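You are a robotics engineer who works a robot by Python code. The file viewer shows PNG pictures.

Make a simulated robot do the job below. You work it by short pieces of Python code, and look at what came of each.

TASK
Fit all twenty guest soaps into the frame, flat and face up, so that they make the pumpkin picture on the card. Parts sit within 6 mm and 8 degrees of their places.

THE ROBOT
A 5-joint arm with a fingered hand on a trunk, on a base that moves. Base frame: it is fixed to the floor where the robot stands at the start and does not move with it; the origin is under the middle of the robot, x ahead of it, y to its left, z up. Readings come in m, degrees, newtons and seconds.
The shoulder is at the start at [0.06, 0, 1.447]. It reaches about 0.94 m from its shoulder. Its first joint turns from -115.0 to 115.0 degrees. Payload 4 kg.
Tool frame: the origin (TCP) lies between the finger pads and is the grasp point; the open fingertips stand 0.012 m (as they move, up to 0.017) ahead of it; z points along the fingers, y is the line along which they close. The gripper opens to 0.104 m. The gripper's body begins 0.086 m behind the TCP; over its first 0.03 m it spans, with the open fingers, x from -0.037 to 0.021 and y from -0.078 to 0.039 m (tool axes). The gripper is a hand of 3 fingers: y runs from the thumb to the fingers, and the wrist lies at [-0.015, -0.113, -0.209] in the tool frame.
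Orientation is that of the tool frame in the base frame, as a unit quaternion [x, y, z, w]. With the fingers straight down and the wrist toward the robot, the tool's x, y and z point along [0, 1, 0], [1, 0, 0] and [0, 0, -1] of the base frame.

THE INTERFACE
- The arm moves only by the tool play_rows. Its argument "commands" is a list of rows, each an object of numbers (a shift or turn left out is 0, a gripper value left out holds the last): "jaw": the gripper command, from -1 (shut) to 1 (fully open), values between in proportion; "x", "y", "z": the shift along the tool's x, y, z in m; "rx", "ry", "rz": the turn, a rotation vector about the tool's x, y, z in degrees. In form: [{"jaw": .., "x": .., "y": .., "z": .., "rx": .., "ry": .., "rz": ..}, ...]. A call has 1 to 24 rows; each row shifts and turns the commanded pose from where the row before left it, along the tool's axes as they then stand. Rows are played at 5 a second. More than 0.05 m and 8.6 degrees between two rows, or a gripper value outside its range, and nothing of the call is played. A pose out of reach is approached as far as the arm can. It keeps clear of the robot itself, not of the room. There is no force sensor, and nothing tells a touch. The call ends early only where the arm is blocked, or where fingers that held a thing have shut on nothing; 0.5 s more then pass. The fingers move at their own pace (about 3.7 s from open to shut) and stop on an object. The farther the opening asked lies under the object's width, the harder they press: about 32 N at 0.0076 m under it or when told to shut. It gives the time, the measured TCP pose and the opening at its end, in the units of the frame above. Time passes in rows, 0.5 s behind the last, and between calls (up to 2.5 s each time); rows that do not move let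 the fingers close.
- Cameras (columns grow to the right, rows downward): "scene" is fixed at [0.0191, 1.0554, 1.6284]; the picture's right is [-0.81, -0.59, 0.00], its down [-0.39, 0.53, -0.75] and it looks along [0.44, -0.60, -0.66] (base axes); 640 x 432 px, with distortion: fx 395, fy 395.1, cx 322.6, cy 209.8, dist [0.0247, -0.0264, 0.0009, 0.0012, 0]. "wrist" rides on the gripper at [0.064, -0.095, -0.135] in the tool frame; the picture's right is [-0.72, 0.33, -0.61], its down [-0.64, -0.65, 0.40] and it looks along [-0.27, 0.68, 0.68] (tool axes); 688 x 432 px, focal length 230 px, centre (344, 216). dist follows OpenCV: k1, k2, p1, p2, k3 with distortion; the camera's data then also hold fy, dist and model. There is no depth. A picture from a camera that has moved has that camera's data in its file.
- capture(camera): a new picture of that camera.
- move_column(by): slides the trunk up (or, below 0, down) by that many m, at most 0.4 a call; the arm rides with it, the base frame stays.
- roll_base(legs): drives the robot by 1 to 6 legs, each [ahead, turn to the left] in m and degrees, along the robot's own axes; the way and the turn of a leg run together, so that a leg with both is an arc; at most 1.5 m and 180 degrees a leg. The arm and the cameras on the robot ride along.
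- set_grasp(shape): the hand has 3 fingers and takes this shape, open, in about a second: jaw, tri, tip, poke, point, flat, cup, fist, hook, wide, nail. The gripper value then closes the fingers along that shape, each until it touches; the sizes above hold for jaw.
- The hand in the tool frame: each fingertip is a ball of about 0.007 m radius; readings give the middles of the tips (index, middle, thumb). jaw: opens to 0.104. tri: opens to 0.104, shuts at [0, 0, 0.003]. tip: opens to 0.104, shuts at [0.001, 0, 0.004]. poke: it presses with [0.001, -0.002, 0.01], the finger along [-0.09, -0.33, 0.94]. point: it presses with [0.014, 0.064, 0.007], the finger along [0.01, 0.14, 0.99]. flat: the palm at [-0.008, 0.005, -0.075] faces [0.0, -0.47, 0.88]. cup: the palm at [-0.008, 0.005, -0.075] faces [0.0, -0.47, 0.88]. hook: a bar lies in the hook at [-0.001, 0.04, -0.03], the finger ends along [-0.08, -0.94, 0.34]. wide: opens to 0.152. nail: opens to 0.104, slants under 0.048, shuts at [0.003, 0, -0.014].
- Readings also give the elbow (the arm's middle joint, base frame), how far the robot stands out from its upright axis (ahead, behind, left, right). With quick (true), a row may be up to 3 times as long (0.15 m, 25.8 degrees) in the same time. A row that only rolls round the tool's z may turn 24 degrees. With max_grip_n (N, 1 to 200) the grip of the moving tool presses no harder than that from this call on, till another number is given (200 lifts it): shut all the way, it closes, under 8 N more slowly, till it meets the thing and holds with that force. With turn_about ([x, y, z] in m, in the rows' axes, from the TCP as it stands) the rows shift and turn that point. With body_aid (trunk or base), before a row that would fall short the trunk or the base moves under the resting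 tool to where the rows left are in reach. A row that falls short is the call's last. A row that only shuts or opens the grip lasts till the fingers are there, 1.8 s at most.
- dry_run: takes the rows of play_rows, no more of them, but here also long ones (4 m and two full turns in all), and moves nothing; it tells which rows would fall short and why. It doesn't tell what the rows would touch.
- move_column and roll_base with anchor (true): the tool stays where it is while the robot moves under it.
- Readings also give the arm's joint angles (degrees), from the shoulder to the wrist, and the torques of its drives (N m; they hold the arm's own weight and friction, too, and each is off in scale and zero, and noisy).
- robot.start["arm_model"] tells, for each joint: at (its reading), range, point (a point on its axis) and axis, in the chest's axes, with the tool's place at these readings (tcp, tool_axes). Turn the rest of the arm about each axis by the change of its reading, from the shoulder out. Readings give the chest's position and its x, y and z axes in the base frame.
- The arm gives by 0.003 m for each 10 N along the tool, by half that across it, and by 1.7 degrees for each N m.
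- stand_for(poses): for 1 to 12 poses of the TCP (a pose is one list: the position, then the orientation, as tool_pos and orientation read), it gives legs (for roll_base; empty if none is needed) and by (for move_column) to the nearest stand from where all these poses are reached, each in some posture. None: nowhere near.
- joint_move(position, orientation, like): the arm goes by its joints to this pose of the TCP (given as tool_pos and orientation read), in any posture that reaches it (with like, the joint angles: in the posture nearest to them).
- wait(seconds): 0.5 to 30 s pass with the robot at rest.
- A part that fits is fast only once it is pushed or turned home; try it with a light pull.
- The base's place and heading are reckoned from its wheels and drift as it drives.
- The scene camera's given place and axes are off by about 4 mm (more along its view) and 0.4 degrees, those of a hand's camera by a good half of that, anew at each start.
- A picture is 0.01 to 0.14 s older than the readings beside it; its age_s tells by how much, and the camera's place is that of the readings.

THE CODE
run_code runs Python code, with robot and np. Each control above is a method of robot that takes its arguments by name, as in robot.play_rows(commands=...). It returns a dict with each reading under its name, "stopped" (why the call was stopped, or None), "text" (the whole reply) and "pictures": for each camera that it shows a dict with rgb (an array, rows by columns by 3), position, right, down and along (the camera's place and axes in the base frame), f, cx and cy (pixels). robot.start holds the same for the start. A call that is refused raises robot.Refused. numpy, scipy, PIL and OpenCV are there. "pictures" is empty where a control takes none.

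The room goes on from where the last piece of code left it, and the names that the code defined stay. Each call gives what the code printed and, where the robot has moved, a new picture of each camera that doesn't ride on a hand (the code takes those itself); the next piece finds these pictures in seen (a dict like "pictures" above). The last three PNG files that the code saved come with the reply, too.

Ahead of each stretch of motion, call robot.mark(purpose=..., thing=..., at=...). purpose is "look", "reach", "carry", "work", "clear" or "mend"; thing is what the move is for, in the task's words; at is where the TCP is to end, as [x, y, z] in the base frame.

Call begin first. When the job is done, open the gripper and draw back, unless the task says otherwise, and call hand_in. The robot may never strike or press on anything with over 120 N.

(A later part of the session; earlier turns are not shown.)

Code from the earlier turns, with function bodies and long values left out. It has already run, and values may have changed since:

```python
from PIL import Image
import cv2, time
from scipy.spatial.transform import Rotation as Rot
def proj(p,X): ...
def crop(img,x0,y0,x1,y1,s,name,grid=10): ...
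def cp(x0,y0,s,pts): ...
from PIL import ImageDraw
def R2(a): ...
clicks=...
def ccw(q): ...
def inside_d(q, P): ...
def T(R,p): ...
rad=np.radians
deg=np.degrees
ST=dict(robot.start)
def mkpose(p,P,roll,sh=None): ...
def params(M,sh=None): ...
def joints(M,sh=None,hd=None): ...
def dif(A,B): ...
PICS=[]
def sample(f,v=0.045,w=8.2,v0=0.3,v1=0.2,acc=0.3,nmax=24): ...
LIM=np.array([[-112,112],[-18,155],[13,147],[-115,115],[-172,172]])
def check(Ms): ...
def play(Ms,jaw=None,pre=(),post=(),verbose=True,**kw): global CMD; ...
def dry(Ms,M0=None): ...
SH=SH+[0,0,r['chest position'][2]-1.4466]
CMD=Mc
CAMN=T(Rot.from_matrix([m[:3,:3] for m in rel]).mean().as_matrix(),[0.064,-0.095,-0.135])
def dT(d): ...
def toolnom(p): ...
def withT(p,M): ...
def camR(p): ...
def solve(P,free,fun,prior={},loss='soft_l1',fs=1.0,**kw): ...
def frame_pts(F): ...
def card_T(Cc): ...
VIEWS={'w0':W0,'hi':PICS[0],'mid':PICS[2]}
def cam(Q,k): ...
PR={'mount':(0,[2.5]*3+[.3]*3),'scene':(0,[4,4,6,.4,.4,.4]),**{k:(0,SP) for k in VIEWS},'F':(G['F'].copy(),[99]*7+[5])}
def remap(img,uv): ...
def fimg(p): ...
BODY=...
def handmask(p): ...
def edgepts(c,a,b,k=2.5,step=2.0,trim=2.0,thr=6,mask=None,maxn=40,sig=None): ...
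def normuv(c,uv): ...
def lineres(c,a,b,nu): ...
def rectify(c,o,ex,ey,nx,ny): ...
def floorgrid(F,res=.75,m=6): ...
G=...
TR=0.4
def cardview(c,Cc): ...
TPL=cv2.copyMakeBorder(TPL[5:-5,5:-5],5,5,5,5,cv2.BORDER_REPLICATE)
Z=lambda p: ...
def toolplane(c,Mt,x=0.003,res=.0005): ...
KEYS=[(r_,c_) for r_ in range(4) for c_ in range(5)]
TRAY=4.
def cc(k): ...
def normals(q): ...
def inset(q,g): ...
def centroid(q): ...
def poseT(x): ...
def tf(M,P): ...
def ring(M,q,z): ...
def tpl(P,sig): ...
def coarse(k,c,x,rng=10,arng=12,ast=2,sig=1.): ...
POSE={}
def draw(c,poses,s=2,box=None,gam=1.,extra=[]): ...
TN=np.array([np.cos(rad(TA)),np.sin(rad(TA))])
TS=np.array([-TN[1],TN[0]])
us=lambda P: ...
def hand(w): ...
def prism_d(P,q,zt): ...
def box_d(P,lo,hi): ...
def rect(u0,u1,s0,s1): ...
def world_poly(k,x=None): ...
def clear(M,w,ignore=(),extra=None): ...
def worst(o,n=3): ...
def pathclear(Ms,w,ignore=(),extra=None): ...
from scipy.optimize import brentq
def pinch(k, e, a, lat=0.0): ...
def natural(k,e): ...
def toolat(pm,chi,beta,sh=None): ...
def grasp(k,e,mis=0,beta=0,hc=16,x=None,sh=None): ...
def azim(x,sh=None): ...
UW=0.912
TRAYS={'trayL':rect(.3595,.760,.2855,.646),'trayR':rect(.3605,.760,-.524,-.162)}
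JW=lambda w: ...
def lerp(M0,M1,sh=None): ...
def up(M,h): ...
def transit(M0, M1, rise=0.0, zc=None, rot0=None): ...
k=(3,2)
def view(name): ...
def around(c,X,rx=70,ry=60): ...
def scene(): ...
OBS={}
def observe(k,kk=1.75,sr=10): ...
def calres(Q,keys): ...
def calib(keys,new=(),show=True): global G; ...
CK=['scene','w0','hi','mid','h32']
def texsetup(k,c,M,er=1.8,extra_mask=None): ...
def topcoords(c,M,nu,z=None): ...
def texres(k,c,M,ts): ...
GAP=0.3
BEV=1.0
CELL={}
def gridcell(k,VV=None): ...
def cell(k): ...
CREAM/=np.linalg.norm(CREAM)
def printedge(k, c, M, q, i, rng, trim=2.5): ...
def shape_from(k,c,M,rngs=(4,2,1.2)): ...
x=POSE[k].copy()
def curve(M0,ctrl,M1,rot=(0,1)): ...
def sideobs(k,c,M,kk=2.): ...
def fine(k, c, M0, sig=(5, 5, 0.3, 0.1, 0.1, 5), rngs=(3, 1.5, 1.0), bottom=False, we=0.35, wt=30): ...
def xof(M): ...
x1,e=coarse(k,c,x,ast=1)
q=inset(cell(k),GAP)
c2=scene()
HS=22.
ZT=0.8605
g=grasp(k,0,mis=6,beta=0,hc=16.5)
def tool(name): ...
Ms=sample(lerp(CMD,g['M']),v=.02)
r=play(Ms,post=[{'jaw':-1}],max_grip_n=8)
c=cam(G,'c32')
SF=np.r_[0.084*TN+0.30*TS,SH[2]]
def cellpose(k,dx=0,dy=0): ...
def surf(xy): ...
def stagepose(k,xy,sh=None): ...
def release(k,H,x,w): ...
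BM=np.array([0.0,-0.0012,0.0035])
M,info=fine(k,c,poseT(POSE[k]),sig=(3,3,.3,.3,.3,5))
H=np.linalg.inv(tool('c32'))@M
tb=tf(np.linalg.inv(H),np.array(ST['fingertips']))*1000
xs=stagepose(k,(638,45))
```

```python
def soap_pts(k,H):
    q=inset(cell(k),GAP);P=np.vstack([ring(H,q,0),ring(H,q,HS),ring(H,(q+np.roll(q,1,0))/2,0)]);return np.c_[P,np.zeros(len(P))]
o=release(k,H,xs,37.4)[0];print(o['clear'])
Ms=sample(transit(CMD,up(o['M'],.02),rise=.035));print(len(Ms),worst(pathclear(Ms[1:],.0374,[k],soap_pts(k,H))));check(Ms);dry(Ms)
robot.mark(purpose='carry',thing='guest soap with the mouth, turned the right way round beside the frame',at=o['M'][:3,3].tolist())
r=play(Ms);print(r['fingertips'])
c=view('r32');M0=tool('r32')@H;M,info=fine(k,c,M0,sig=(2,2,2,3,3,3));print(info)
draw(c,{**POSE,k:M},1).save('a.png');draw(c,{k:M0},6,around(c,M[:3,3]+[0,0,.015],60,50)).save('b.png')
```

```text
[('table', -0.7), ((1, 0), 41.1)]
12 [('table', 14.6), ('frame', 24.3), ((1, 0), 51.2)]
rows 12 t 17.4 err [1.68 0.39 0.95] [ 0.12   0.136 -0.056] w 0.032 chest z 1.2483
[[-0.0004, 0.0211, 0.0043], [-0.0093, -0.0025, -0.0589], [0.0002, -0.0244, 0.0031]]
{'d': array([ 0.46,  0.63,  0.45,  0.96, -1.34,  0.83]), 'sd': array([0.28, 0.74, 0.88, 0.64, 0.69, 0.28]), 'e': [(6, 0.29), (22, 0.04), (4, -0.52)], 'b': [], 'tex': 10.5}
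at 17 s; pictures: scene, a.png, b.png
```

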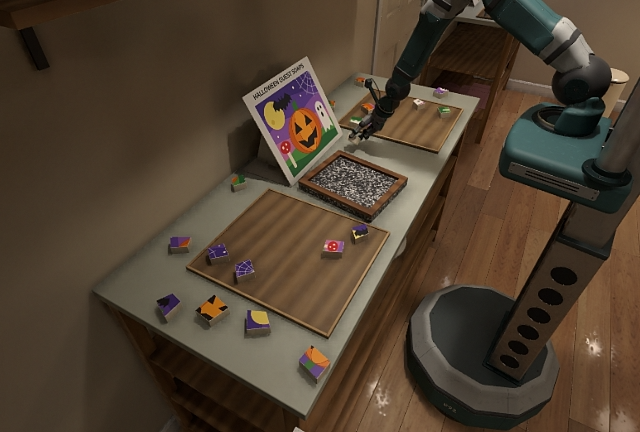

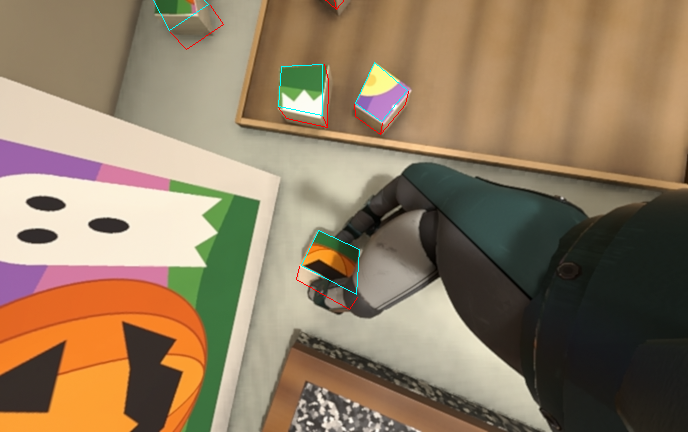

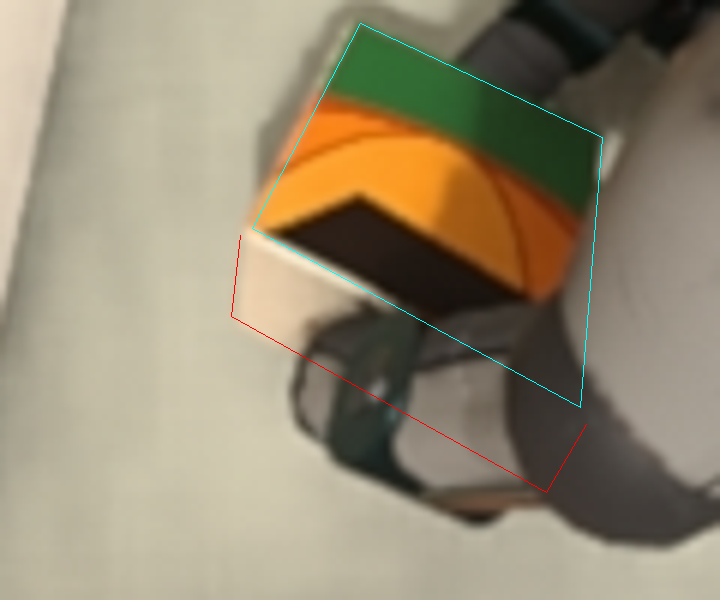

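```python
CK.append('r32');calib(CK,['r32'],False);print(G['mount'],G['r32'],G['F'])
def shift(M,d):
    p=params(M);return mkpose(M[:3,3]+d,p['P'],p['roll'])
def setdown(Mr,w,dz=.0015,extra=22):
    Mr=up(Mr,dz);Ms=sample(lerp(CMD,Mr),v=.014,v1=.1);n=len(Ms);jaw={}
    Ms.append(Mr);jaw[n]=JW(w+.5)
    for i in range(1,5):
        Ms.append(shift(Mr,-Mr[:3,1]*extra/8000*i));jaw[n+i]=JW(w+.5+extra/4*i)
    return Ms,jaw
Ms,jaw=setdown(o['M'],37.4)
r=play(Ms,jaw=jaw);print(r['fingertips'])
c=view('s32');G=G;observe('s32',3,12);G=solve(G,['s32'],lambda Q:calres(Q,['s32']),PR);c=cam(G,'s32')
x1,e=coarse(k,c,xs,ast=1);M,info=fine(k,c,poseT(x1),sig=(5,5,2,.1,.1,5));print(xs,xof(M),info)
draw(c,{k:M},6,around(c,M[:3,3]+[0,0,.015],70,55)).save('b.png')
```

```text
[ 1.208  -0.6765 -2.3069 -0.1086  0.0839 -0.0151] [-0.108   0.2513  0.6568 -0.0135  0.0408  0.0324] [515.3502 214.6186  -0.4006 222.0048 177.23    19.667  891.8581 881.359 ]
rows 9 t 20.0 err [ 0.32 -0.   -0.09] [-0.131  0.058  0.038] w 0.0604 chest z 1.2483
[[-0.0005, 0.0364, 0.0044], [-0.0093, -0.0039, -0.0468], [-0.0001, -0.0377, 0.0027]]
[638.      45.      -5.7962 860.5   ] [637.0896  39.706   -0.8501 858.781 ] {'d': array([ 0.09,  0.71, -1.72, -0.03,  0.01, -1.05]), 'sd': array([0.11, 0.1 , 0.53, 0.1 , 0.1 , 0.18]), 'e': [(19, -0.05), (22, 0.21), (10, -0.44)], 'b': [], 'tex': 14.7}
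at 20 s; pictures: scene, b.png
```

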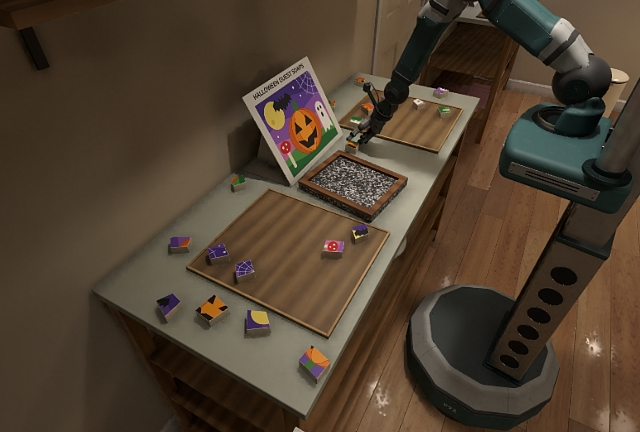

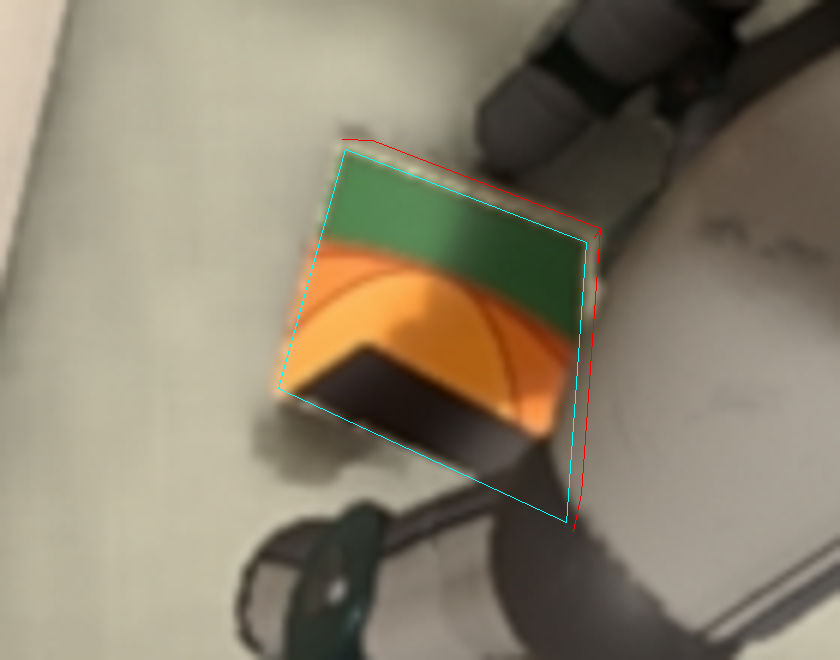

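```python
POSE[k]=np.r_[xof(M)[:3],ZT*1000]
SOBS={k_:[] for k_ in KEYS};SOBS[k]+=[('h32',np.array([573.07,57.38,55.39,860.5])),('g32',np.array([567.58,59.87,54.64,860.5])),('s32',POSE[k].copy())]
def isb(k): return [k[0]==3,k[1]==4,k[0]==0,k[1]==0]
def measure(k,name,x0,rng=14,arng=14,keep=True):
    c=cam(G,name);x,e=coarse(k,c,x0,rng=rng,arng=arng,ast=2);q0=inset(gridcell(k),GAP+BEV);qc=inset(cell(k),GAP+BEV);q=qc.copy();n0=normals(q0);xc=x.copy()
    for rg in (4,2,1.2):
        M=poseT(x);ts=texsetup(k,c,M,3 if rg>3 else 2.2);eo=[normuv(c,printedge(k,c,M,q,i,rg)) for i in range(4)]
        def fn(Q):
            M=poseT(Q['x']);qq=Q['q'].reshape(4,2);t=ring(M,qq,HS)
            return [lineres(c,t[i],t[(i+1)%4],eo[i])/.35 for i in range(4)]+[(qq[[i,(i+1)%4]]-q0[i])@n0[i]/.3 for i in range(4) if isb(k)[i]]+([texres(k,c,M,ts)/25] if ts else [])
        Q=solve({'x':x,'q':q.ravel()},['x','q'],fn,{'x':(xc,[5,5,5,.3]),'q':(qc.ravel(),1.5)},fs=1.5);x=Q['x'];q=Q['q'].reshape(4,2)
        CELL[k]=inset(q,-GAP-BEV)
    r=fn(Q);print(k,name,'coarse',e,'x',x.round(1),'moved',(x-x0).round(1),'edges',[(len(a),round(float(np.abs(a).mean()*.35),2) if len(a) else 0) for a in r[:4]],'tex',round(float(r[-1].std()*25),1))
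    if keep: SOBS[k].append((name,x.copy()))
    return x
def show(name,k,M=None,fn='b.png',s=4):
    c=cam(G,name);M=poseT(POSE[k]) if M is None else M
    I=draw(c,{**POSE,k:M},s,around(c,M[:3,3]+[0,0,.015],70,55));I.save(fn);return I
for k_ in ((3,4),(1,0)): POSE[k_]=measure(k_,'r32',POSE[k_])
def hover(k,e,thing,mis=0,beta=0,hc=16.5,hv=.04,rise=.04,zc=None,pre='h'):
    global g
    g=grasp(k,e,mis,beta,hc);print('phi',round(g['phi']),'w',round(g['w'],1),'fr',np.round(g['fr']),worst(clear(g['M'],(g['w']+20)/1000)))
    Ms=sample(transit(CMD,up(g['M'],hv),rise=rise,zc=zc));pc=pathclear(Ms[2:],max(ST['gripper_width'],(g['w']+20)/1000));check(Ms+[g['M']]);dry(Ms)
    robot.mark(purpose='reach',thing=thing,at=g['M'][:3,3].tolist())
    play(Ms,jaw={3:JW(g['w']+20)});nm=pre+'%d%d'%k;view(nm);return nm
k=(3,4);nm=hover(k,1,"guest soap with the ghost's hem");POSE[k]=measure(k,nm,POSE[k]);show(nm,k)
```

```text
(3, 4) r32 coarse 10.6 x [ 712.4 -106.4   17.6  865.6] moved [-1.7  2.8  0.6  1.1] edges [(22, 0.17), (22, 0.1), (0, 0), (13, 0.19)] tex 5.0
(1, 0) r32 coarse 16.5 x [ 640.9 -122.1 -107.8  864.7] moved [-1.5  0.8  1.2  0.2] edges [(19, 0.05), (15, 0.04), (21, 0.16), (22, 0.03)] tex 4.9
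phi -19 w 42.7 fr [-4.  4.] [((1, 0), 6.5), ((3, 4), 8.2), ('trayR', 9.8)]
rows 19 t 24.2 err [0.53 0.07 0.17] [-0.115 -0.02   0.204] w 0.0642 chest z 1.2483
(3, 4) h34 coarse 15.9 x [ 713.7 -105.2   17.8  866.4] moved [1.3 1.2 0.2 0.8] edges [(15, 0.13), (17, 0.27), (0, 0), (8, 0.17)] tex 4.1
at 24 s; pictures: scene, b.png
```

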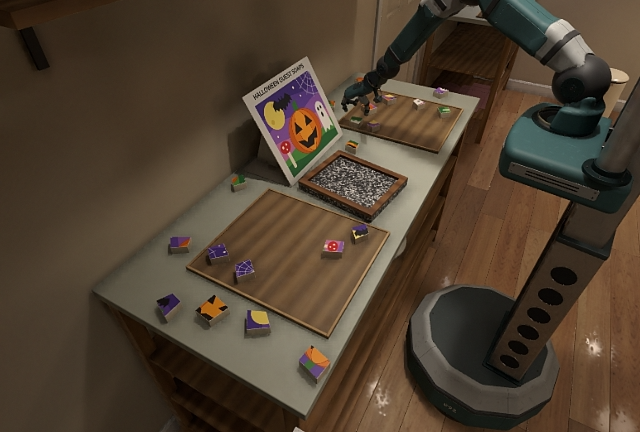

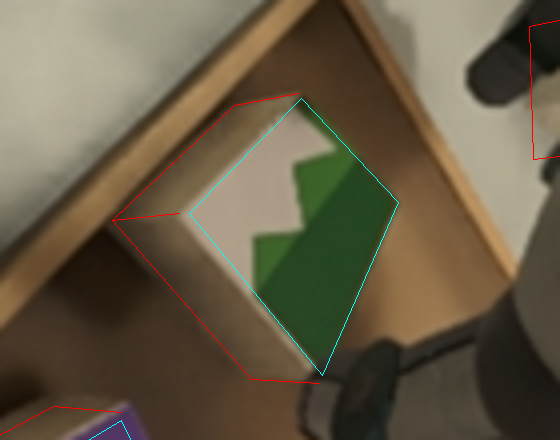

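```python
CK+=['s32','h34'];calib(CK,['h34'],False);print(G['mount'],G['h34'],len(OBS['h34'][0]),len(OBS['h34'][1]))
def multiz(k,names,x):
    q=inset(cell(k),GAP+BEV)
    for rg in (2.5,1.5):
        M=poseT(x);ob=[(cam(G,n),) for n in names];ob=[(c,texsetup(k,c,M,2.5),[normuv(c,printedge(k,c,M,q,i,rg)) for i in range(4)]) for c, in ob]
        def fn(Q):
            M=poseT(Q['x']);t=ring(M,Q['q'].reshape(4,2),HS);r=[]
            for c,ts,eo in ob: r+=[lineres(c,t[i],t[(i+1)%4],eo[i])/.35 for i in range(4)]+[texres(k,c,M,ts)/25]
            return r
        Q=solve({'x':x,'q':q.ravel()},['x','q'],fn,{'q':(q.ravel(),1.5)});x=Q['x'];q=Q['q'].reshape(4,2)
    return x,q+cc(k)
print(multiz(k,['r32','h34'],POSE[k]));print(multiz((1,0),['r32','h34'],POSE[(1,0)]))
c=cam(G,'h34');print(multiz((3,2),['s32','h34'],POSE[(3,2)]) if texsetup((3,2),c,poseT(POSE[(3,2)])) else None)
draw(c,POSE,1).save('a.png')
```

```text
[ 1.1474 -0.428  -2.4112 -0.0646  0.0423 -0.0896] [-0.1557 -0.2438  0.5361  0.0237 -0.064  -0.0548] 4 0
(array([ 710.7334, -104.3672,   17.8057,  869.0882]), array([[ 65.4919, -86.7311],
       [108.7768, -86.8801],
       [108.2522, -49.0587],
       [ 71.9993, -40.1197]]))
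(array([ 640.6089, -119.6345, -107.6937,  868.1345]), array([[-109.0953,    7.2674],
       [ -71.3035,    5.2437],
       [ -67.8458,   43.3441],
       [-108.8325,   35.6869]]))
(array([636.3997,  39.6551,  -1.7739, 861.3512]), array([[-17.0348, -87.4174],
       [ 19.8545, -86.4197],
       [ 16.1322, -52.5095],
       [-27.6259, -52.1926]]))
at 24 s; pictures: a.png
```

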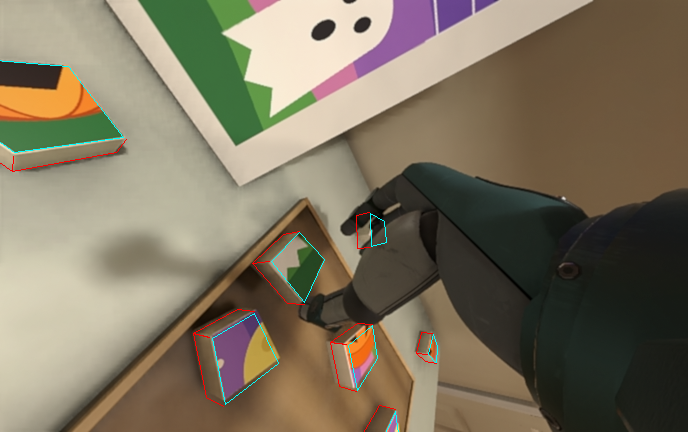

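```python
TRAY=8.
for k_ in POSE: POSE[k_][3]=surf(POSE[k_][:2])
for k_,(uv,t) in clicks.items():
    if t and k_ not in ((3,4),(1,0)):
        POSE[k_],e=coarse(k_,cam(G,'scene'),POSE[k_],arng=6,sig=2)
for k_ in ((3,4),(1,0)):
    SOBS[k_]=[];measure(k_,'r32',POSE[k_]);POSE[k_]=measure(k_,'h34',POSE[k_])
ims=[]
for k_ in ((3,4),(1,0),(3,2)):
    M=poseT(POSE[k_]);M,_=fine(k_,c,M,sig=(2,2,.5,.1,.1,1));q=inset(cell(k_),GAP);b=ring(M,q,0);n=normals(q)@M[:3,:2].T
    for i in range(4):
        v=n[i]@(c['position']-b[i])/np.linalg.norm(c['position']-b[i])
        if v>.25:
            ex=b[(i+1)%4]-b[i];L=np.linalg.norm(ex);ex/=L
            im=rectify(c,b[i]-ex*.005+[0,0,.027],ex/8000,np.array([0,0,-1/8000]),480,260)[0]
            I=Image.fromarray((255*np.clip(im/255,0,1)**.7).astype(np.uint8));ImageDraw.Draw(I).rectangle([40,40,40+L*8000,216],outline=(0,255,255));ims.append(np.array(I));print(k_,i,v)
if len(ims)%2: ims.append(ims[0]*0)
Image.fromarray(np.vstack([np.hstack(ims[i:i+2]) for i in range(0,len(ims),2)])).save('a.png')
```

```text
(3, 4) r32 coarse 13.2 x [ 711.  -104.7   17.7  868.7] moved [-2.8  0.5 -0.1  0.2] edges [(22, 0.17), (22, 0.1), (0, 0), (13, 0.2)] tex 4.5
(3, 4) h34 coarse 16.7 x [ 711.2 -104.4   17.9  868.5] moved [-2.5  0.8  0.2  0. ] edges [(15, 0.12), (17, 0.27), (0, 0), (8, 0.18)] tex 3.8
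(1, 0) r32 coarse 21.1 x [ 640.4 -119.7 -107.7  868.5] moved [-0.5  2.4  0.1  0. ] edges [(19, 0.05), (15, 0.03), (21, 0.16), (22, 0.02)] tex 5.0
(1, 0) h34 coarse 14.5 x [ 640.6 -119.2 -107.6  868.5] moved [-0.3  2.9  0.2  0. ] edges [(19, 0.09), (15, 0.07), (21, 0.2), (22, 0.04)] tex 4.5
(3, 4) 2 0.2892444840519422
(3, 4) 3 0.41354115520534535
(1, 0) 0 0.32209269863148066
(1, 0) 3 0.26551465690421505
at 24 s; pictures: a.png
```

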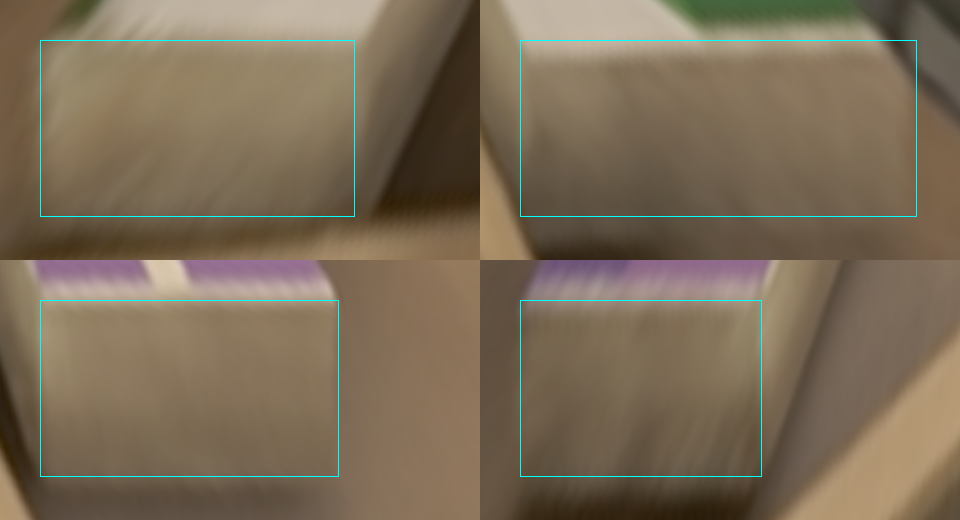

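```python
import inspect
def clear(M,w,ignore=(),extra=None):
    Hs=hand(w)
    if extra is not None: Hs=np.vstack([Hs,extra])
    P=tf(M,Hs[:,:3]);r=Hs[:,3];o={}
    o['table']=(P[:,2]-ZT-r).min();o['wall']=(UW-P[:,:2]@TN-r).min()
    for n,q in TRAYS.items():
        d=inside_d(q,P[:,:2]);o[n]=(prism_d(P,q,ZT+TRAY/1000)-r).min();o[n+'rim']=(np.hypot(np.maximum(0,abs(d-.003)-.003),np.maximum(0,P[:,2]-ZT-.015))-r).min()
    oo,ex,ey=card_T(G['C']);nz=np.cross(ex,ey);L=(P-oo/1000)@np.array([ex,ey,nz]).T
    o['card']=min((box_d(L,[-.181,-.004,-.008],[.181,.302,0.001])-r).min(),(box_d(L,[-.181,-.004,-.3],[.181,.20,0.001])-r).min())
    fo,fi,_=frame_pts(G['F']);d=inside_d(ccw(fo[:,:2]),P[:,:2])
    o['frame']=(np.hypot(np.maximum(0,abs(d-.01)-.01),np.maximum(0,P[:,2]-fo[0,2]))-r).min();o['floor']=(prism_d(P,ccw(fo[:,:2]),G['F'][7]/1000)-r).min()
    for k,x in POSE.items():
        if k not in ignore and np.hypot(*(x[:2]/1000-M[:2,3]))<.2: o[k]=(prism_d(P,world_poly(k),(x[3]+HS)/1000)-r).min()
    return o
def pinchit(k,hc=None,force=8):
    global g,H
    g=grasp(k,g['e'],g['mis'],g['beta'],hc or g['hc']);pt=g['M'][:3,3];dz=CMD[2,3]-pt[2]
    Ms=sample(curve(CMD,[pt+[0,0,dz*.66],pt+[0,0,dz*.33]],g['M'],(0,.6)),v=.02,v1=.1);pc=pathclear(Ms,ST['gripper_width']);print(worst(pc));assert min(pc.values())>.002
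    play(Ms,post=[{'jaw':-1}],max_grip_n=force);nm='c%d%d_%d'%(*k,len(PICS));c=view(nm)
    M,info=fine(k,c,poseT(POSE[k]),sig=(3,3,.3,.3,.3,5));H=np.linalg.inv(tool(nm))@M
    tb=tf(np.linalg.inv(H),np.array(ST['fingertips']))[[0,2]]*1000
    print('w',round(g['w'],1),info,'tips',tb.round(1).tolist(),inside_d(inset(cell(k),GAP),tb[:,:2]).round(1));return nm,M
nm,M=pinchit(k,force=6);show(nm,k,M)
xs=stagepose(k,(590,-30));print(xs)
for o in release(k,H,xs,g['w']): print({a:b for a,b in o.items() if a not in('M','mk')})
```

```text
[((1, 0), 5.1), ('trayR', 8.7), ((3, 4), 9.1)]
rows 5 t 27.1 err [-0.18  0.11 -1.04] [ 0.074 -0.034  0.047] w 0.0381 chest z 1.2483
w 42.2 {'d': array([-0.14, -0.62,  0.1 , -0.09, -0.26,  1.13]), 'sd': array([0.28, 0.35, 0.29, 0.29, 0.26, 0.65]), 'e': [(2, 0.22)], 'b': [], 'tex': 5.0} tips [[24.0, -1.4, 15.0], [-28.2, 4.1, 15.8]] [-2.4 -7.9]
[590.    -30.    -16.106 860.5  ]
{'e': 0, 'eps': 28.0, 'q': array([  6.9487,  51.5604, 113.3953, -20.4598,  17.342 ]), 'ok': True, 'clear': [('table', 16.2), ((1, 0), 30.1)]}
at 27 s; pictures: scene, b.png
```

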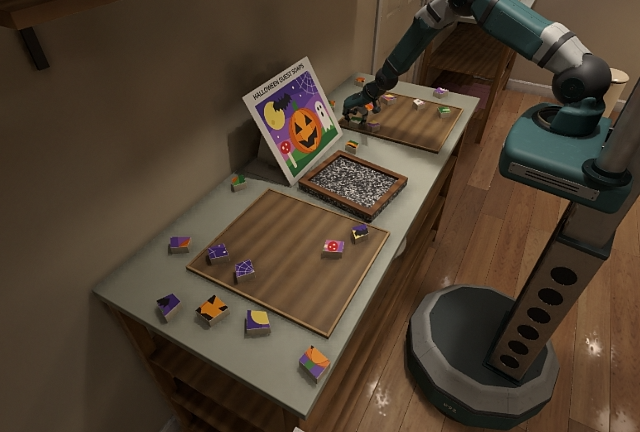

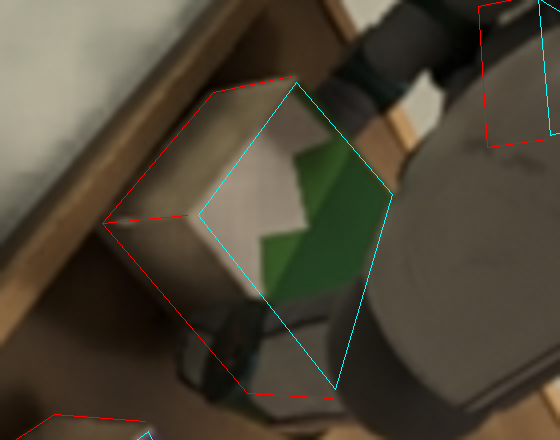

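```python
def chain(*fs):
    # join several paths into one, by their lengths in rows
    def ln(f):
        Ms=[f(t) for t in np.linspace(0,1,12)]
        return sum(max(np.linalg.norm(b[:3,3]-a[:3,3])/.03,deg(Rot.from_matrix(a[:3,:3].T@b[:3,:3]).magnitude())/8) for a,b in zip(Ms,Ms[1:]))+1e-6
    c_=np.r_[0,np.cumsum([ln(f) for f in fs])];c_/=c_[-1]
    def f(t):
        i=min(np.searchsorted(c_,t,'right')-1,len(fs)-1);return fs[i]((t-c_[i])/(c_[i+1]-c_[i]))
    return f
def flatten_path(o,H,xs,press=.001):
    Hi=np.linalg.inv(H);Mf=poseT(xs)@Hi;chi=deg(np.arctan2(Mf[1,1],Mf[0,1]));Mend,_=toolat(tf(Mf,BM)-[0,0,press],chi,deg(np.arcsin(-Mf[2,1])))
    a,b=params(o['M']),params(Mend)
    def f(t):
        pm=tf(o['mk'](o['eps']*(1-t)),BM)-[0,0,press*t];P=a['P']+(b['P']-a['P'])*t;ro=a['roll']+(b['roll']-a['roll'])*t
        M=mkpose(pm,P,ro);return mkpose(pm-M[:3,:3]@BM,P,ro)
    return f
ff=flatten_path(o,H,xs)
Ms=sample(transit(CMD,up(ff(0),.015),rise=.045),v1=.4);pc=pathclear(Ms[2:],.042,[k],soap_pts(k,H));print(worst(pc))
Ms+=sample(chain(lerp(Ms[-1],ff(0)),ff),v=.008,v0=1,v1=.2,acc=.15);check(Ms);dry(Ms)
robot.mark(purpose='carry',thing="guest soap with the ghost's hem, turned the right way round beside the frame",at=Ms[-1][:3,3].tolist())
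r=play(Ms);print(r['fingertips'])
def loc(nm):
    global G
    for kk in (3,1.75): observe(nm,kk,10);G=solve(G,[nm],lambda Q:calres(Q,[nm]),PR)
    return cam(G,nm)
view('t34');c=loc('t34');x1,e=coarse(k,c,xs);M,info=fine(k,c,poseT(x1),sig=(3,3,2,4,4,4));print(xof(M),info)
print((tf(np.linalg.inv(M)@tool('t34'),np.array(ST['fingertips']))[[0,2]]*1000).round(1));show('t34',k,M,s=6)
```

```text
[((1, 0), 13.7), ('table', 15.0), ('trayRrim', 19.4)]
rows 14 t 30.4 err [ 0.94 -0.92  1.19] [-0.037 -0.003 -0.142] w 0.0379 chest z 1.2483
[[0.0001, 0.0242, 0.0043], [-0.0088, -0.0029, -0.0592], [0.0001, -0.0291, 0.0025]]
[600.8053 -32.1291 -15.4469 849.258 ] {'d': array([  9.61,  -1.52, -11.24,   4.21,  -7.57,   0.66]), 'sd': array([1.04, 0.5 , 1.07, 0.97, 0.97, 0.4 ]), 'e': [(4, 0.19)], 'b': [], 'tex': 11.8}
[[ 18.8   0.5  23.8]
 [-33.5   6.1  32.4]]
at 30 s; pictures: scene, b.png
```

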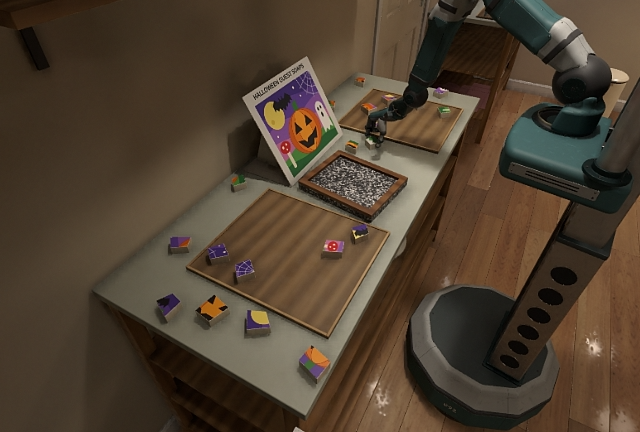

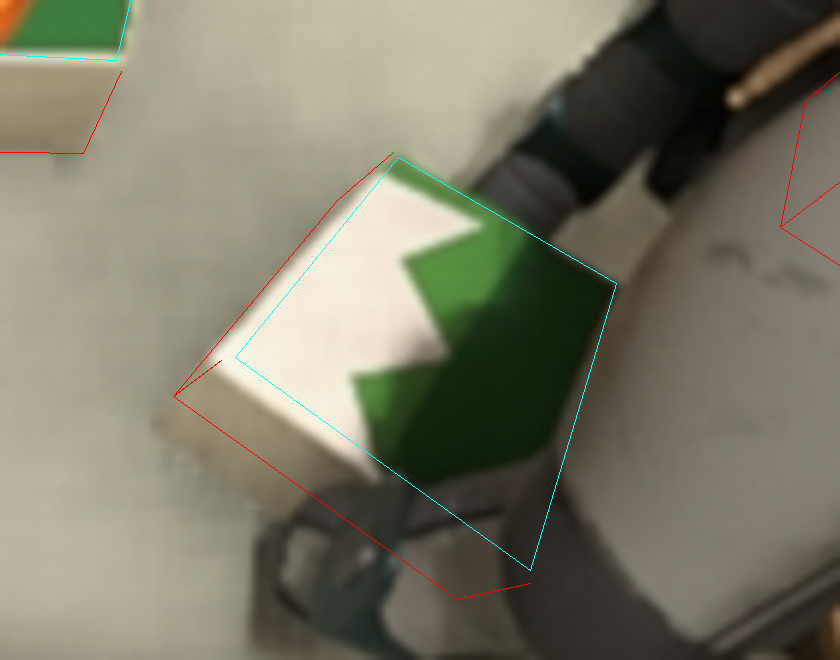

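```python
ims=[]
for nm in ('r32','h32'):
    crop(255*(VIEWS[nm]['rgb']/255)**.7,290,170,410,340,6,'a.png');ims.append(np.array(Image.open('a.png')));print(VIEWS[nm]['st']['fingertips'])
Image.fromarray(np.hstack(ims)).save('a.png')
```

```text
[[-0.0004, 0.0211, 0.0043], [-0.0093, -0.0025, -0.0589], [0.0002, -0.0244, 0.0031]]
[[0.0012, 0.0355, 0.004], [-0.0091, -0.0045, -0.0469], [0.0001, -0.0369, 0.0022]]
at 30 s; pictures: a.png
```

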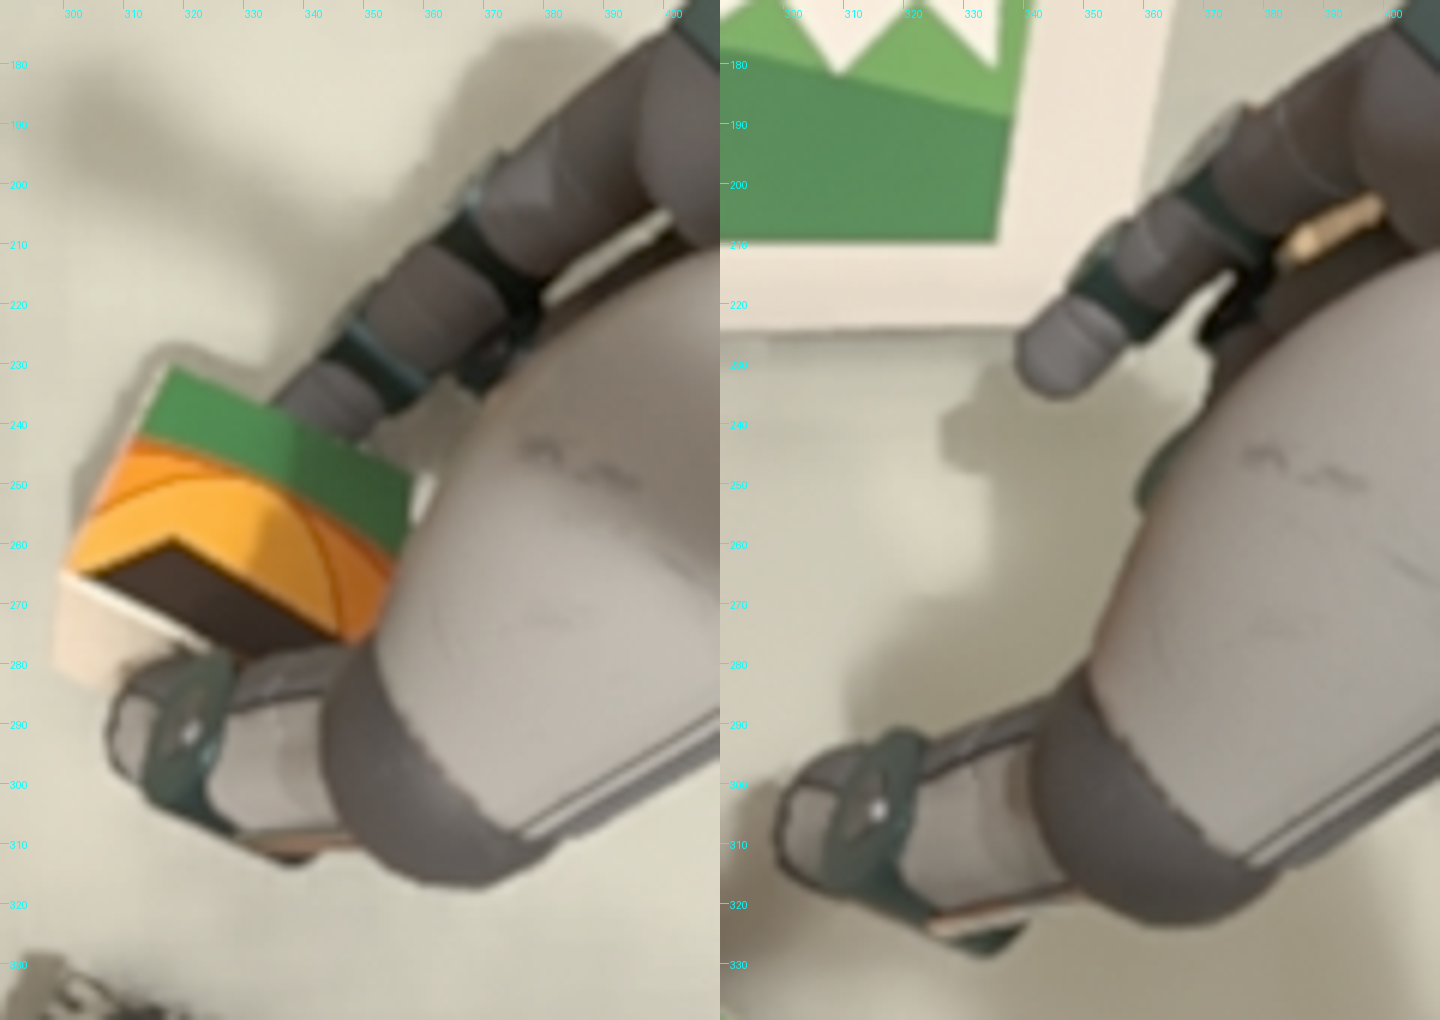

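```python
TH1=cp(290,170,6,[[560,300],[490,395],[435,490],[390,580],[360,640],[300,645],[238,660],[205,648],[140,665],[112,695],[104,740],[145,800],[290,868],[350,852],[400,880],[480,890],[560,850],[720,745],[720,240]])
TH2=cp(290,170,6,np.array([[1215,340],[1200,410],[1135,490],[1115,580],[1088,655],[1048,695],[935,732],[895,725],[830,745],[785,780],[770,835],[810,892],[985,958],[1085,897],[1130,920],[1200,928],[1285,875],[1440,775],[1440,240]])-[720,0])
def handmask(p):
    if 'mask' in p: return p['mask']
    m=np.zeros(p['rgb'].shape[:2],np.uint8)
    if 'st' in p:
        ft=np.array(p['st']['fingertips']);c=withT(p,CAMN@dT(G['mount']));tp=proj(c,ft);I=lambda a:tuple(int(round(x)) for x in a)
        if ft[2,1]<-.047:
            cv2.fillPoly(m,[BODY.round().astype(np.int32)],1);cv2.line(m,I(tp[2]),(358,298),1,40)
        else:
            t=(-ft[2,1]-.0244)/.0125;cv2.fillPoly(m,[(TH1+(TH2-TH1)*t).round().astype(np.int32)],1)
            cv2.fillPoly(m,[np.vstack([BODY[:14],[[380,230],[385,205]]]).round().astype(np.int32)],1)
        a=tp[0]+(np.array([402,188])-tp[0])*(.16 if ft[1,2]<-.05 else 0)
        cv2.line(m,I(a),(402,188),1,16);cv2.line(m,(375,205),(405,190),1,26);cv2.line(m,(375,228),(402,205),1,16)
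        m=cv2.dilate(m,cv2.getStructuringElement(cv2.MORPH_ELLIPSE,(7,7)))
    p['mask']=m;return m
for p in PICS[2:]: del p['mask'];handmask(p)
def card_edgels():
    im=cv2.GaussianBlur(TPL,(0,0),1.);gx=cv2.Sobel(im,-1,1,0)/8;gy=cv2.Sobel(im,-1,0,1)/8
    a,b,d=[cv2.GaussianBlur(x.sum(2),(0,0),.8) for x in (gx*gx,gx*gy,gy*gy)];th=.5*np.arctan2(2*b,a-d);mag=np.sqrt((gx*gx+gy*gy).sum(2));coh=np.hypot(a-d,2*b)/(a+d+1e-6)
    Y,X=np.mgrid[:im.shape[0],:im.shape[1]].astype(np.float32);cx,sy=np.cos(th),np.sin(th)
    m1=cv2.remap(mag,X+cx,Y+sy,cv2.INTER_CUBIC);m0=cv2.remap(mag,X-cx,Y-sy,cv2.INTER_CUBIC);ok=(mag>m1)&(mag>=m0)&(mag>4.5)&(coh>.9)
    o=((m0-m1)/(2*(m0-2*mag+m1)-1e-6))[ok];P=np.c_[(X[ok]+o*cx[ok]+.5)*TR-110,88-(Y[ok]+o*sy[ok]+.5)*TR];n=np.c_[cx[ok],-sy[ok]]
    _,i=np.unique(np.floor(P/1.6),axis=0,return_index=True);P,n=P[i].astype(float),n[i].astype(float)
    return P,n,tpl(P+n*1.,0)-tpl(P-n*1.,0)
EP,EN,ED=card_edgels();print(len(EP))
def edgels(k,q=None,sides=None):
    # kinds: 0 print, 1 print's border, 2 rim's outer edge, 3 bottom edge, 4 upright edge
    q=inset(cell(k),GAP+BEV) if q is None else q;n=normals(q);qb=inset(q,-BEV);out=[];z3=lambda a,z=0:np.c_[a,np.full(len(a),z)]
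    ii=np.where(inside_d(inset(gridcell(k),GAP+BEV),EP-cc(k))>2.8)[0]
    out.append(np.c_[z3(EP[ii]-cc(k),HS),z3(EN[ii]@R2(np.pi/2)),z3(EN[ii]),ED[ii],np.zeros(len(ii)),ii])
    t=np.linspace(.07,.93,20)[:,None];o=np.ones((20,1));q0=inset(gridcell(k),GAP+BEV)
    for i in range(4):
        j=(i+1)%4;P=q[i]+(q[j]-q[i])*t;tg=np.r_[(q[j]-q[i])/np.linalg.norm(q[j]-q[i]),0];nn=np.r_[n[i],0]
        dv=np.array([250,240,205])-tpl(q0[i]+(q0[j]-q0[i])*t-normals(q0)[i]*1.2+cc(k),0);lt=np.linalg.norm(dv,axis=1)<55
        dv=dv-.6*(dv@CREAM)[:,None]*CREAM;dv[lt]=-1;P=P+lt[:,None]*n[i]*BEV
        out.append(np.c_[z3(P,HS),o*tg,o*nn,dv,1+lt,o*i])
        if sides is not None and sides[i]>.2:
            out.append(np.c_[z3(qb[i]+(qb[j]-qb[i])*t,0),o*tg,o*[0,0,-1],o*[0,0,0],o*3,o*i])
            for v in (i,j): out.append(np.c_[o[:6]*qb[v],np.linspace(4,HS-4,6),o[:6]*[0,0,1],o[:6]*tg,o[:6]*[0,0,0],o[:6]*4,o[:6]*v])
    return np.vstack(out)
def visible(k,c,M):
    q=inset(cell(k),GAP);b=ring(M,q,0);n=normals(q)@M[:3,:2].T;d=c['position']-b
    return (n*d).sum(1)/np.linalg.norm(d,axis=1)
def search(c,M,E,rng,mask=None):
    U=proj(c,tf(M,E[:,:3]/1000));e=proj(c,tf(M,(E[:,:3]+E[:,3:6])/1000))-U;e/=np.linalg.norm(e,axis=1,keepdims=True)+1e-12;nn=np.c_[-e[:,1],e[:,0]]
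    nn*=np.sign(((proj(c,tf(M,(E[:,:3]+E[:,6:9])/1000))-U)*nn).sum(1))[:,None];h,w=c['rgb'].shape[:2]
    ok=(U[:,0]>4)&(U[:,0]<w-5)&(U[:,1]>4)&(U[:,1]<h-5);U=np.where(ok[:,None],U,10);mask=c['mask'] if mask is None else mask
    ok&=mask[U[:,1].round().astype(int),U[:,0].round().astype(int)]==0
    o=np.arange(-np.ceil(rng*4)-2,np.ceil(rng*4)+2.1)/4
    pr=sum(remap(c['fl'],(U+e*j)[:,None]+o[None,:,None]*nn[:,None]) for j in (-.7,0,.7))/3;gr=pr[:,4:]-pr[:,:-4];o=o[2:-2]
    dv=E[:,9:12];dn=np.linalg.norm(dv,axis=1);gg=np.where(dn[:,None]>0,(gr*(dv/(dn[:,None]+1e-9))[:,None]).sum(2),np.linalg.norm(gr,axis=2))
    j=gg.argmax(1);ar=np.arange(len(U));ok&=(j>0)&(j<len(o)-1)&(gg[ar,j]>4);j=np.clip(j,1,len(o)-2)
    d=(gg[ar,j-1]-gg[ar,j+1])/(2*(gg[ar,j-1]-2*gg[ar,j]+gg[ar,j+1])-1e-6)
    sg=np.hypot(np.array([.4,.3,.45,.7,.7])[E[:,12].astype(int)],3/np.maximum(gg[ar,j],1))
    return np.where(ok)[0],normuv(c,(U+(o[j]+.25*np.clip(d,-1,1))[:,None]*nn)[ok]),sg[ok]
def eres(c,M,E,nu):
    l=np.cross(tf(M,E[:,:3]/1000)-c['position'],E[:,3:6]@M[:3,:3].T)@camR(c);return (nu*l).sum(1)/np.hypot(l[:,0],l[:,1])*c['f']
def fine(k,c,M0,sig=(5,5,.3,.1,.1,5),rngs=(3,2,1.25),sides=True,mask=None,about=(0,0,0)):
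    A_=T(np.eye(3),np.array(about)/1000);Ai=np.linalg.inv(A_);mk=lambda d:M0@A_@dT(d)@Ai;M=M0;d=np.zeros(6)
    for rng in rngs:
        E=edgels(k,sides=visible(k,c,M) if sides else None);ii,nu,sg=search(c,M,E,rng,mask);E=E[ii]
        if len(ii)<8: return M0,dict(n=0)
        Q=solve({'d':d},['d'],lambda Q:[eres(c,mk(Q['d']),E,nu)/sg],{'d':(0,sig)},loss='cauchy',fs=max(1.5,rng));d=Q['d'];M=mk(d)
    r=eres(c,M,E,nu)
    return M,dict(d=d.round(2),sd=Q['_sd']['d'].round(2),n=[int((E[:,12]==i).sum()) for i in range(5)],mad=round(float(np.median(np.abs(r))),2))
c=cam(G,'t34');M,info=fine(k,c,poseT(xs),sig=(3,3,.5,4,4,4));print(xof(M),info)
print((tf(np.linalg.inv(M)@tool('t34'),np.array(ST['fingertips']))[[0,2]]*1000).round(1));show('t34',k,M,s=5)
```

```text
2589
[592.1865 -28.4346 -17.0778 860.1816] {'d': array([ 1.67,  2.11, -0.32,  1.34, -2.29, -0.97]), 'sd': array([0.35, 0.27, 0.39, 0.64, 0.44, 0.24]), 'n': [66, 13, 27, 2, 6], 'mad': 0.18}
[[ 25.5  -1.6  14.2]
 [-27.6   2.2  18.1]]
at 30 s; pictures: b.png
```

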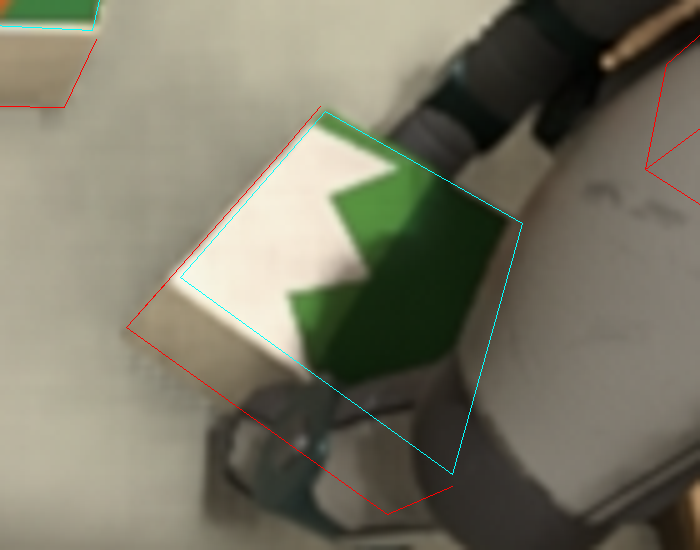

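```python
NAME={(0,0):"the moon's upper left",(0,1):"the bat and moon",(0,2):"the bat's wing",(0,3):"two stars",(0,4):"the cobweb",(1,0):"the moon's lower left",(1,1):"the moon's lower right",(1,2):"the pumpkin's stem",(1,3):"the pumpkin's upper right",(1,4):"the ghost's head",(2,0):"the toadstool's cap",(2,1):"the pumpkin's left side",(2,2):"the pumpkin's face",(2,3):"the pumpkin's right side",(2,4):"the ghost's face",(3,0):"the toadstool's stalk",(3,1):"the pumpkin's lower left",(3,2):"the mouth",(3,3):"the pumpkin's lower right",(3,4):"the ghost's hem"}
TH=lambda k:'guest soap with '+NAME[k]
def measure(k,name,x0,rng=14,arng=14,keep=True,zs=.3):
    c=cam(G,name);x,e=coarse(k,c,x0,rng=rng,arng=arng,ast=2);q0=inset(gridcell(k),GAP+BEV);qc=inset(cell(k),GAP+BEV);q=qc.copy();n0=normals(q0);xc=x.copy()
    for rg in (5,3,2,1.25):
        M=poseT(x);E=edgels(k,q);ii,nu,sg=search(c,M,E,rg);E=E[ii]
        if rg>3: m=(E[:,12]>0)|(np.abs(eres(c,M,E,nu))<3);E,nu,sg=E[m],nu[m],sg[m]
        kd=E[:,12];ei=np.where(kd>0,E[:,13],0).astype(int)
        def fn(Q):
            qq=Q['q'].reshape(4,2);n=normals(qq);E2_=E.copy();b=kd>0
            E2_[b,:2]=(qq[ei]+n[ei]*BEV*(kd==2)[:,None])[b];E2_[b,3:5]=(n@R2(-np.pi/2))[ei][b]
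            return [eres(c,poseT(Q['x']),E2_,nu)/sg]+[(qq[[i,(i+1)%4]]-q0[i])@n0[i]/.3 for i in range(4) if isb(k)[i]]
        Q=solve({'x':x,'q':q.ravel()},['x','q'],fn,{'x':(xc,[5,5,5,zs]),'q':(qc.ravel(),.5 if SOBS[k] else 1.5)},loss='cauchy',fs=max(1.5,rg));x=Q['x'];q=Q['q'].reshape(4,2)
    r=fn(Q)[0]*sg;print(k,name,'coarse',e,'x',x.round(1),'moved',(x-x0).round(1),'n',int((kd==0).sum()),[int(((kd>0)&(ei==i)&(abs(r)<.6)).sum()) for i in range(4)],'mad',round(float(np.median(abs(r))),2),'dq',np.abs(q-qc).max().round(1))
    if keep: SOBS[k].append((name,x.copy()));CELL[k]=inset(q,-GAP-BEV)
    x[3]=x0[3];return x
def letgo(k,w):
    robot.mark(purpose='clear',thing=TH(k),at=CMD[:3,3].tolist());play([],post=[{'jaw':JW(w)}],verbose=False)
def hover(k,e,mis=0,beta=0,hc=17,hv=.04,rise=.04,zc=None,op=20):
    global g
    g=grasp(k,e,mis,beta,hc);print('phi',round(g['phi']),'w',round(g['w'],1),'fr',np.round(g['fr']),worst(clear(g['M'],(g['w']+op)/1000)))
    Ms=sample(transit(CMD,up(g['M'],hv),rise=rise,zc=zc));pc=pathclear(Ms[2:],max(ST['gripper_width'],(g['w']+op)/1000));check(Ms+[g['M']]);dry(Ms)
    assert min(pc.values())>.003,worst(pc)
    robot.mark(purpose='reach',thing=TH(k),at=g['M'][:3,3].tolist())
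    play(Ms,jaw={2:JW(g['w']+op)});nm='h%d%d_%d'%(*k,len(PICS));view(nm);loc(nm);return nm
POSE[k]=np.r_[xof(M)[:3],ZT*1000];letgo(k,58)
k=(1,0);nm=hover(k,2,beta=2);POSE[k]=measure(k,nm,POSE[k]);draw(cam(G,nm),POSE,1).save('a.png')
```

```text
phi 1 w 34.9 fr [-7.  7.] [('trayR', 8.3), ((1, 0), 8.6), ('trayRrim', 13.8)]
rows 6 t 33.2 err [ 0.47 -0.15 -0.57] [0.039 0.039 0.061] w 0.054 chest z 1.2483
(1, 0) h10_11 coarse 23.2 x [ 640.5 -119.3 -107.8  868.4] moved [-0.1 -0.1 -0.1 -0.1] n 40 [11, 11, 18, 20] mad 0.05 dq 0.5
at 33 s; pictures: scene, a.png
```

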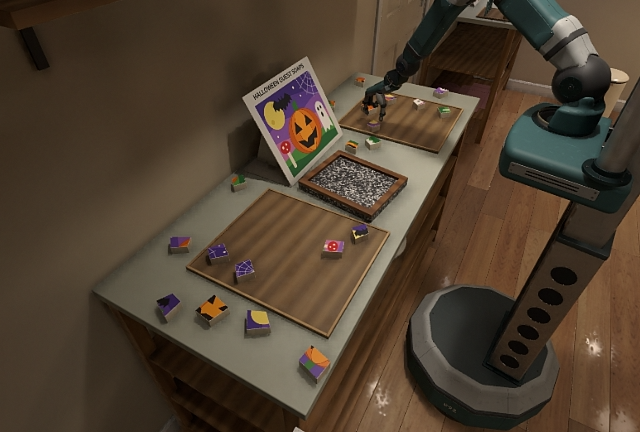

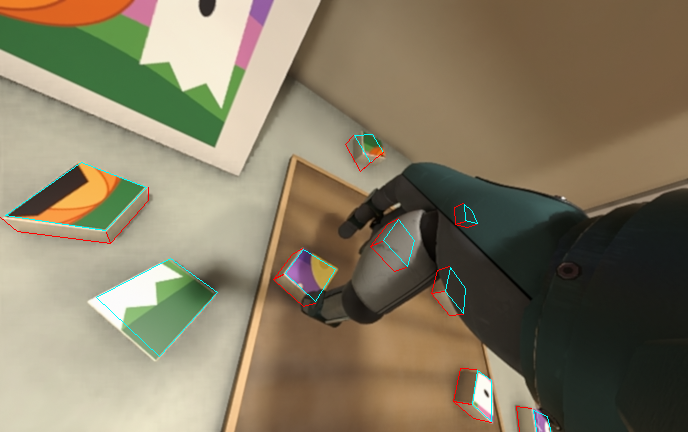

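```python
POSE[(3,4)]=measure((3,4),nm,POSE[(3,4)]);POSE[(3,2)]=measure((3,2),nm,POSE[(3,2)],keep=False);POSE[(3,3)]=measure((3,3),nm,POSE[(3,3)],keep=False,arng=30)
BM=np.array([0.0,-0.0006,0.0035])
def plan_stage(k,xy,dpsi=0):
    xs=stagepose(k,xy);xs[2]+=dpsi;L=[o for o in release(k,H,xs,g['w']) if o['ok']];print([(o['e'],o['eps'],o['q'].round(),o['clear']) for o in L])
    o=min(L,key=lambda o:o['eps']-15*((o['e']-g['e'])%2));return xs,o
def stage(k,xy,dpsi=0,rise=.045,zc=None):
    xs,o=plan_stage(k,xy,dpsi);lat=(o['e']-g['e'])%2==1;w=g['w'];jaw={};post=[]
    if lat:
        ff=flatten_path(o,H,xs,press=.0005);M1=ff(0)
    else: M1=up(o['M'],max(.0008,.0005-min(clear(o['M'],w/1000,[k])[n] for n in ('table','trayL','trayR'))))
    Ms=sample(transit(CMD,up(M1,.028),rise=rise,zc=zc),v1=.4);pc=pathclear(Ms[2:],w/1000,[k],soap_pts(k,H));print('carry',worst(pc));assert min(pc.values())>.004
    if lat: M2=sample(chain(lerp(Ms[-1],M1),ff),v=.013,v0=1,v1=.1,acc=.15);post=[{'jaw':JW(w+16)}]
    else:
        M2=sample(lerp(Ms[-1],M1),v=.014,v0=1,v1=.1);n=len(M2);M2.append(M1);jaw[n]=JW(w+.5)
        for i in range(1,5): M2.append(shift(M1,-M1[:3,1]*.0025*i));jaw[n+i]=JW(w+.5+5*i)
    pc=clear(M2[-1],(w+18)/1000,[k]);pc={a:b for a,b in pc.items() if a not in('table','trayL','trayR')};print('end',worst(pc));assert min(pc.values())>.004
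    check(Ms+M2);dry(Ms)
    robot.mark(purpose='carry',thing=TH(k)+', turned the right way round beside the frame',at=M2[-1][:3,3].tolist())
    if len(Ms)+len(M2)+len(post)<=24: play(Ms+M2,jaw={i+len(Ms):j for i,j in jaw.items()},post=post)
    else:
        n=min(24,len(Ms));play(Ms[:n],verbose=False);play(Ms[n:]+M2,jaw={i+len(Ms)-n:j for i,j in jaw.items()},post=post)
    nm='s%d%d_%d'%(*k,len(PICS));view(nm);loc(nm);POSE[k]=measure(k,nm,xs,keep=not lat);return nm
nm,M=pinchit(k,force=6)
nm=stage(k,(503,-42));draw(cam(G,nm),POSE,1).save('a.png')
```

```text
(3, 4) h10_11 coarse 25.6 x [590.3 -27.3 -17.2 860.6] moved [-1.9  1.1 -0.2  0.1] n 66 [20, 20, 20, 20] mad 0.07 dq 0.7
(3, 2) h10_11 coarse 20.6 x [637.   40.3   0.  860.3] moved [-0.1  0.6  0.9 -0.2] n 93 [20, 20, 20, 20] mad 0.13 dq 0.4
(3, 3) h10_11 coarse 21.5 x [ 879.6 -169.   108.3  860.4] moved [  7.6  -6.  -29.7  -0.1] n 95 [20, 20, 20, 18] mad 0.15 dq 4.2
[('trayR', 8.3), ((1, 0), 9.1), ('trayRrim', 13.6)]
rows 6 t 36.2 err [-1.    0.84 -0.49] [ 0.017 -0.004  0.037] w 0.0283 chest z 1.2483
w 34.4 {'d': array([ 0.58, -1.32,  0.24, -0.2 , -0.1 , -0.23]), 'sd': array([0.16, 0.22, 0.27, 0.24, 0.27, 0.23]), 'n': [39, 38, 0, 8, 6], 'mad': 0.11} tips [[-4.6, 23.1, 15.1], [-1.4, -22.7, 17.3]] [-5.6 -6.1]
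[(2, 34.3, array([ -0.,  51., 106.,  20., -67.]), [('table', 0.7), ((3, 4), 42.9)])]
carry [('trayRrim', 17.4), ((3, 4), 21.5), ('trayR', 23.2)]
end [((3, 4), 45.0), ('trayRrim', 46.4), ('frame', 72.1)]
rows 22 t 41.5 err [-1.29  1.09  0.14] [-0.013 -0.036  0.154] w 0.0556 chest z 1.2483
(1, 0) s10_13 coarse 25.1 x [508.9 -39.6 -16.4 860.5] moved [ 5.9  2.4 10.5 -0. ] n 26 [0, 0, 1, 0] mad 0.08 dq 0.2
at 41 s; pictures: scene, a.png
```

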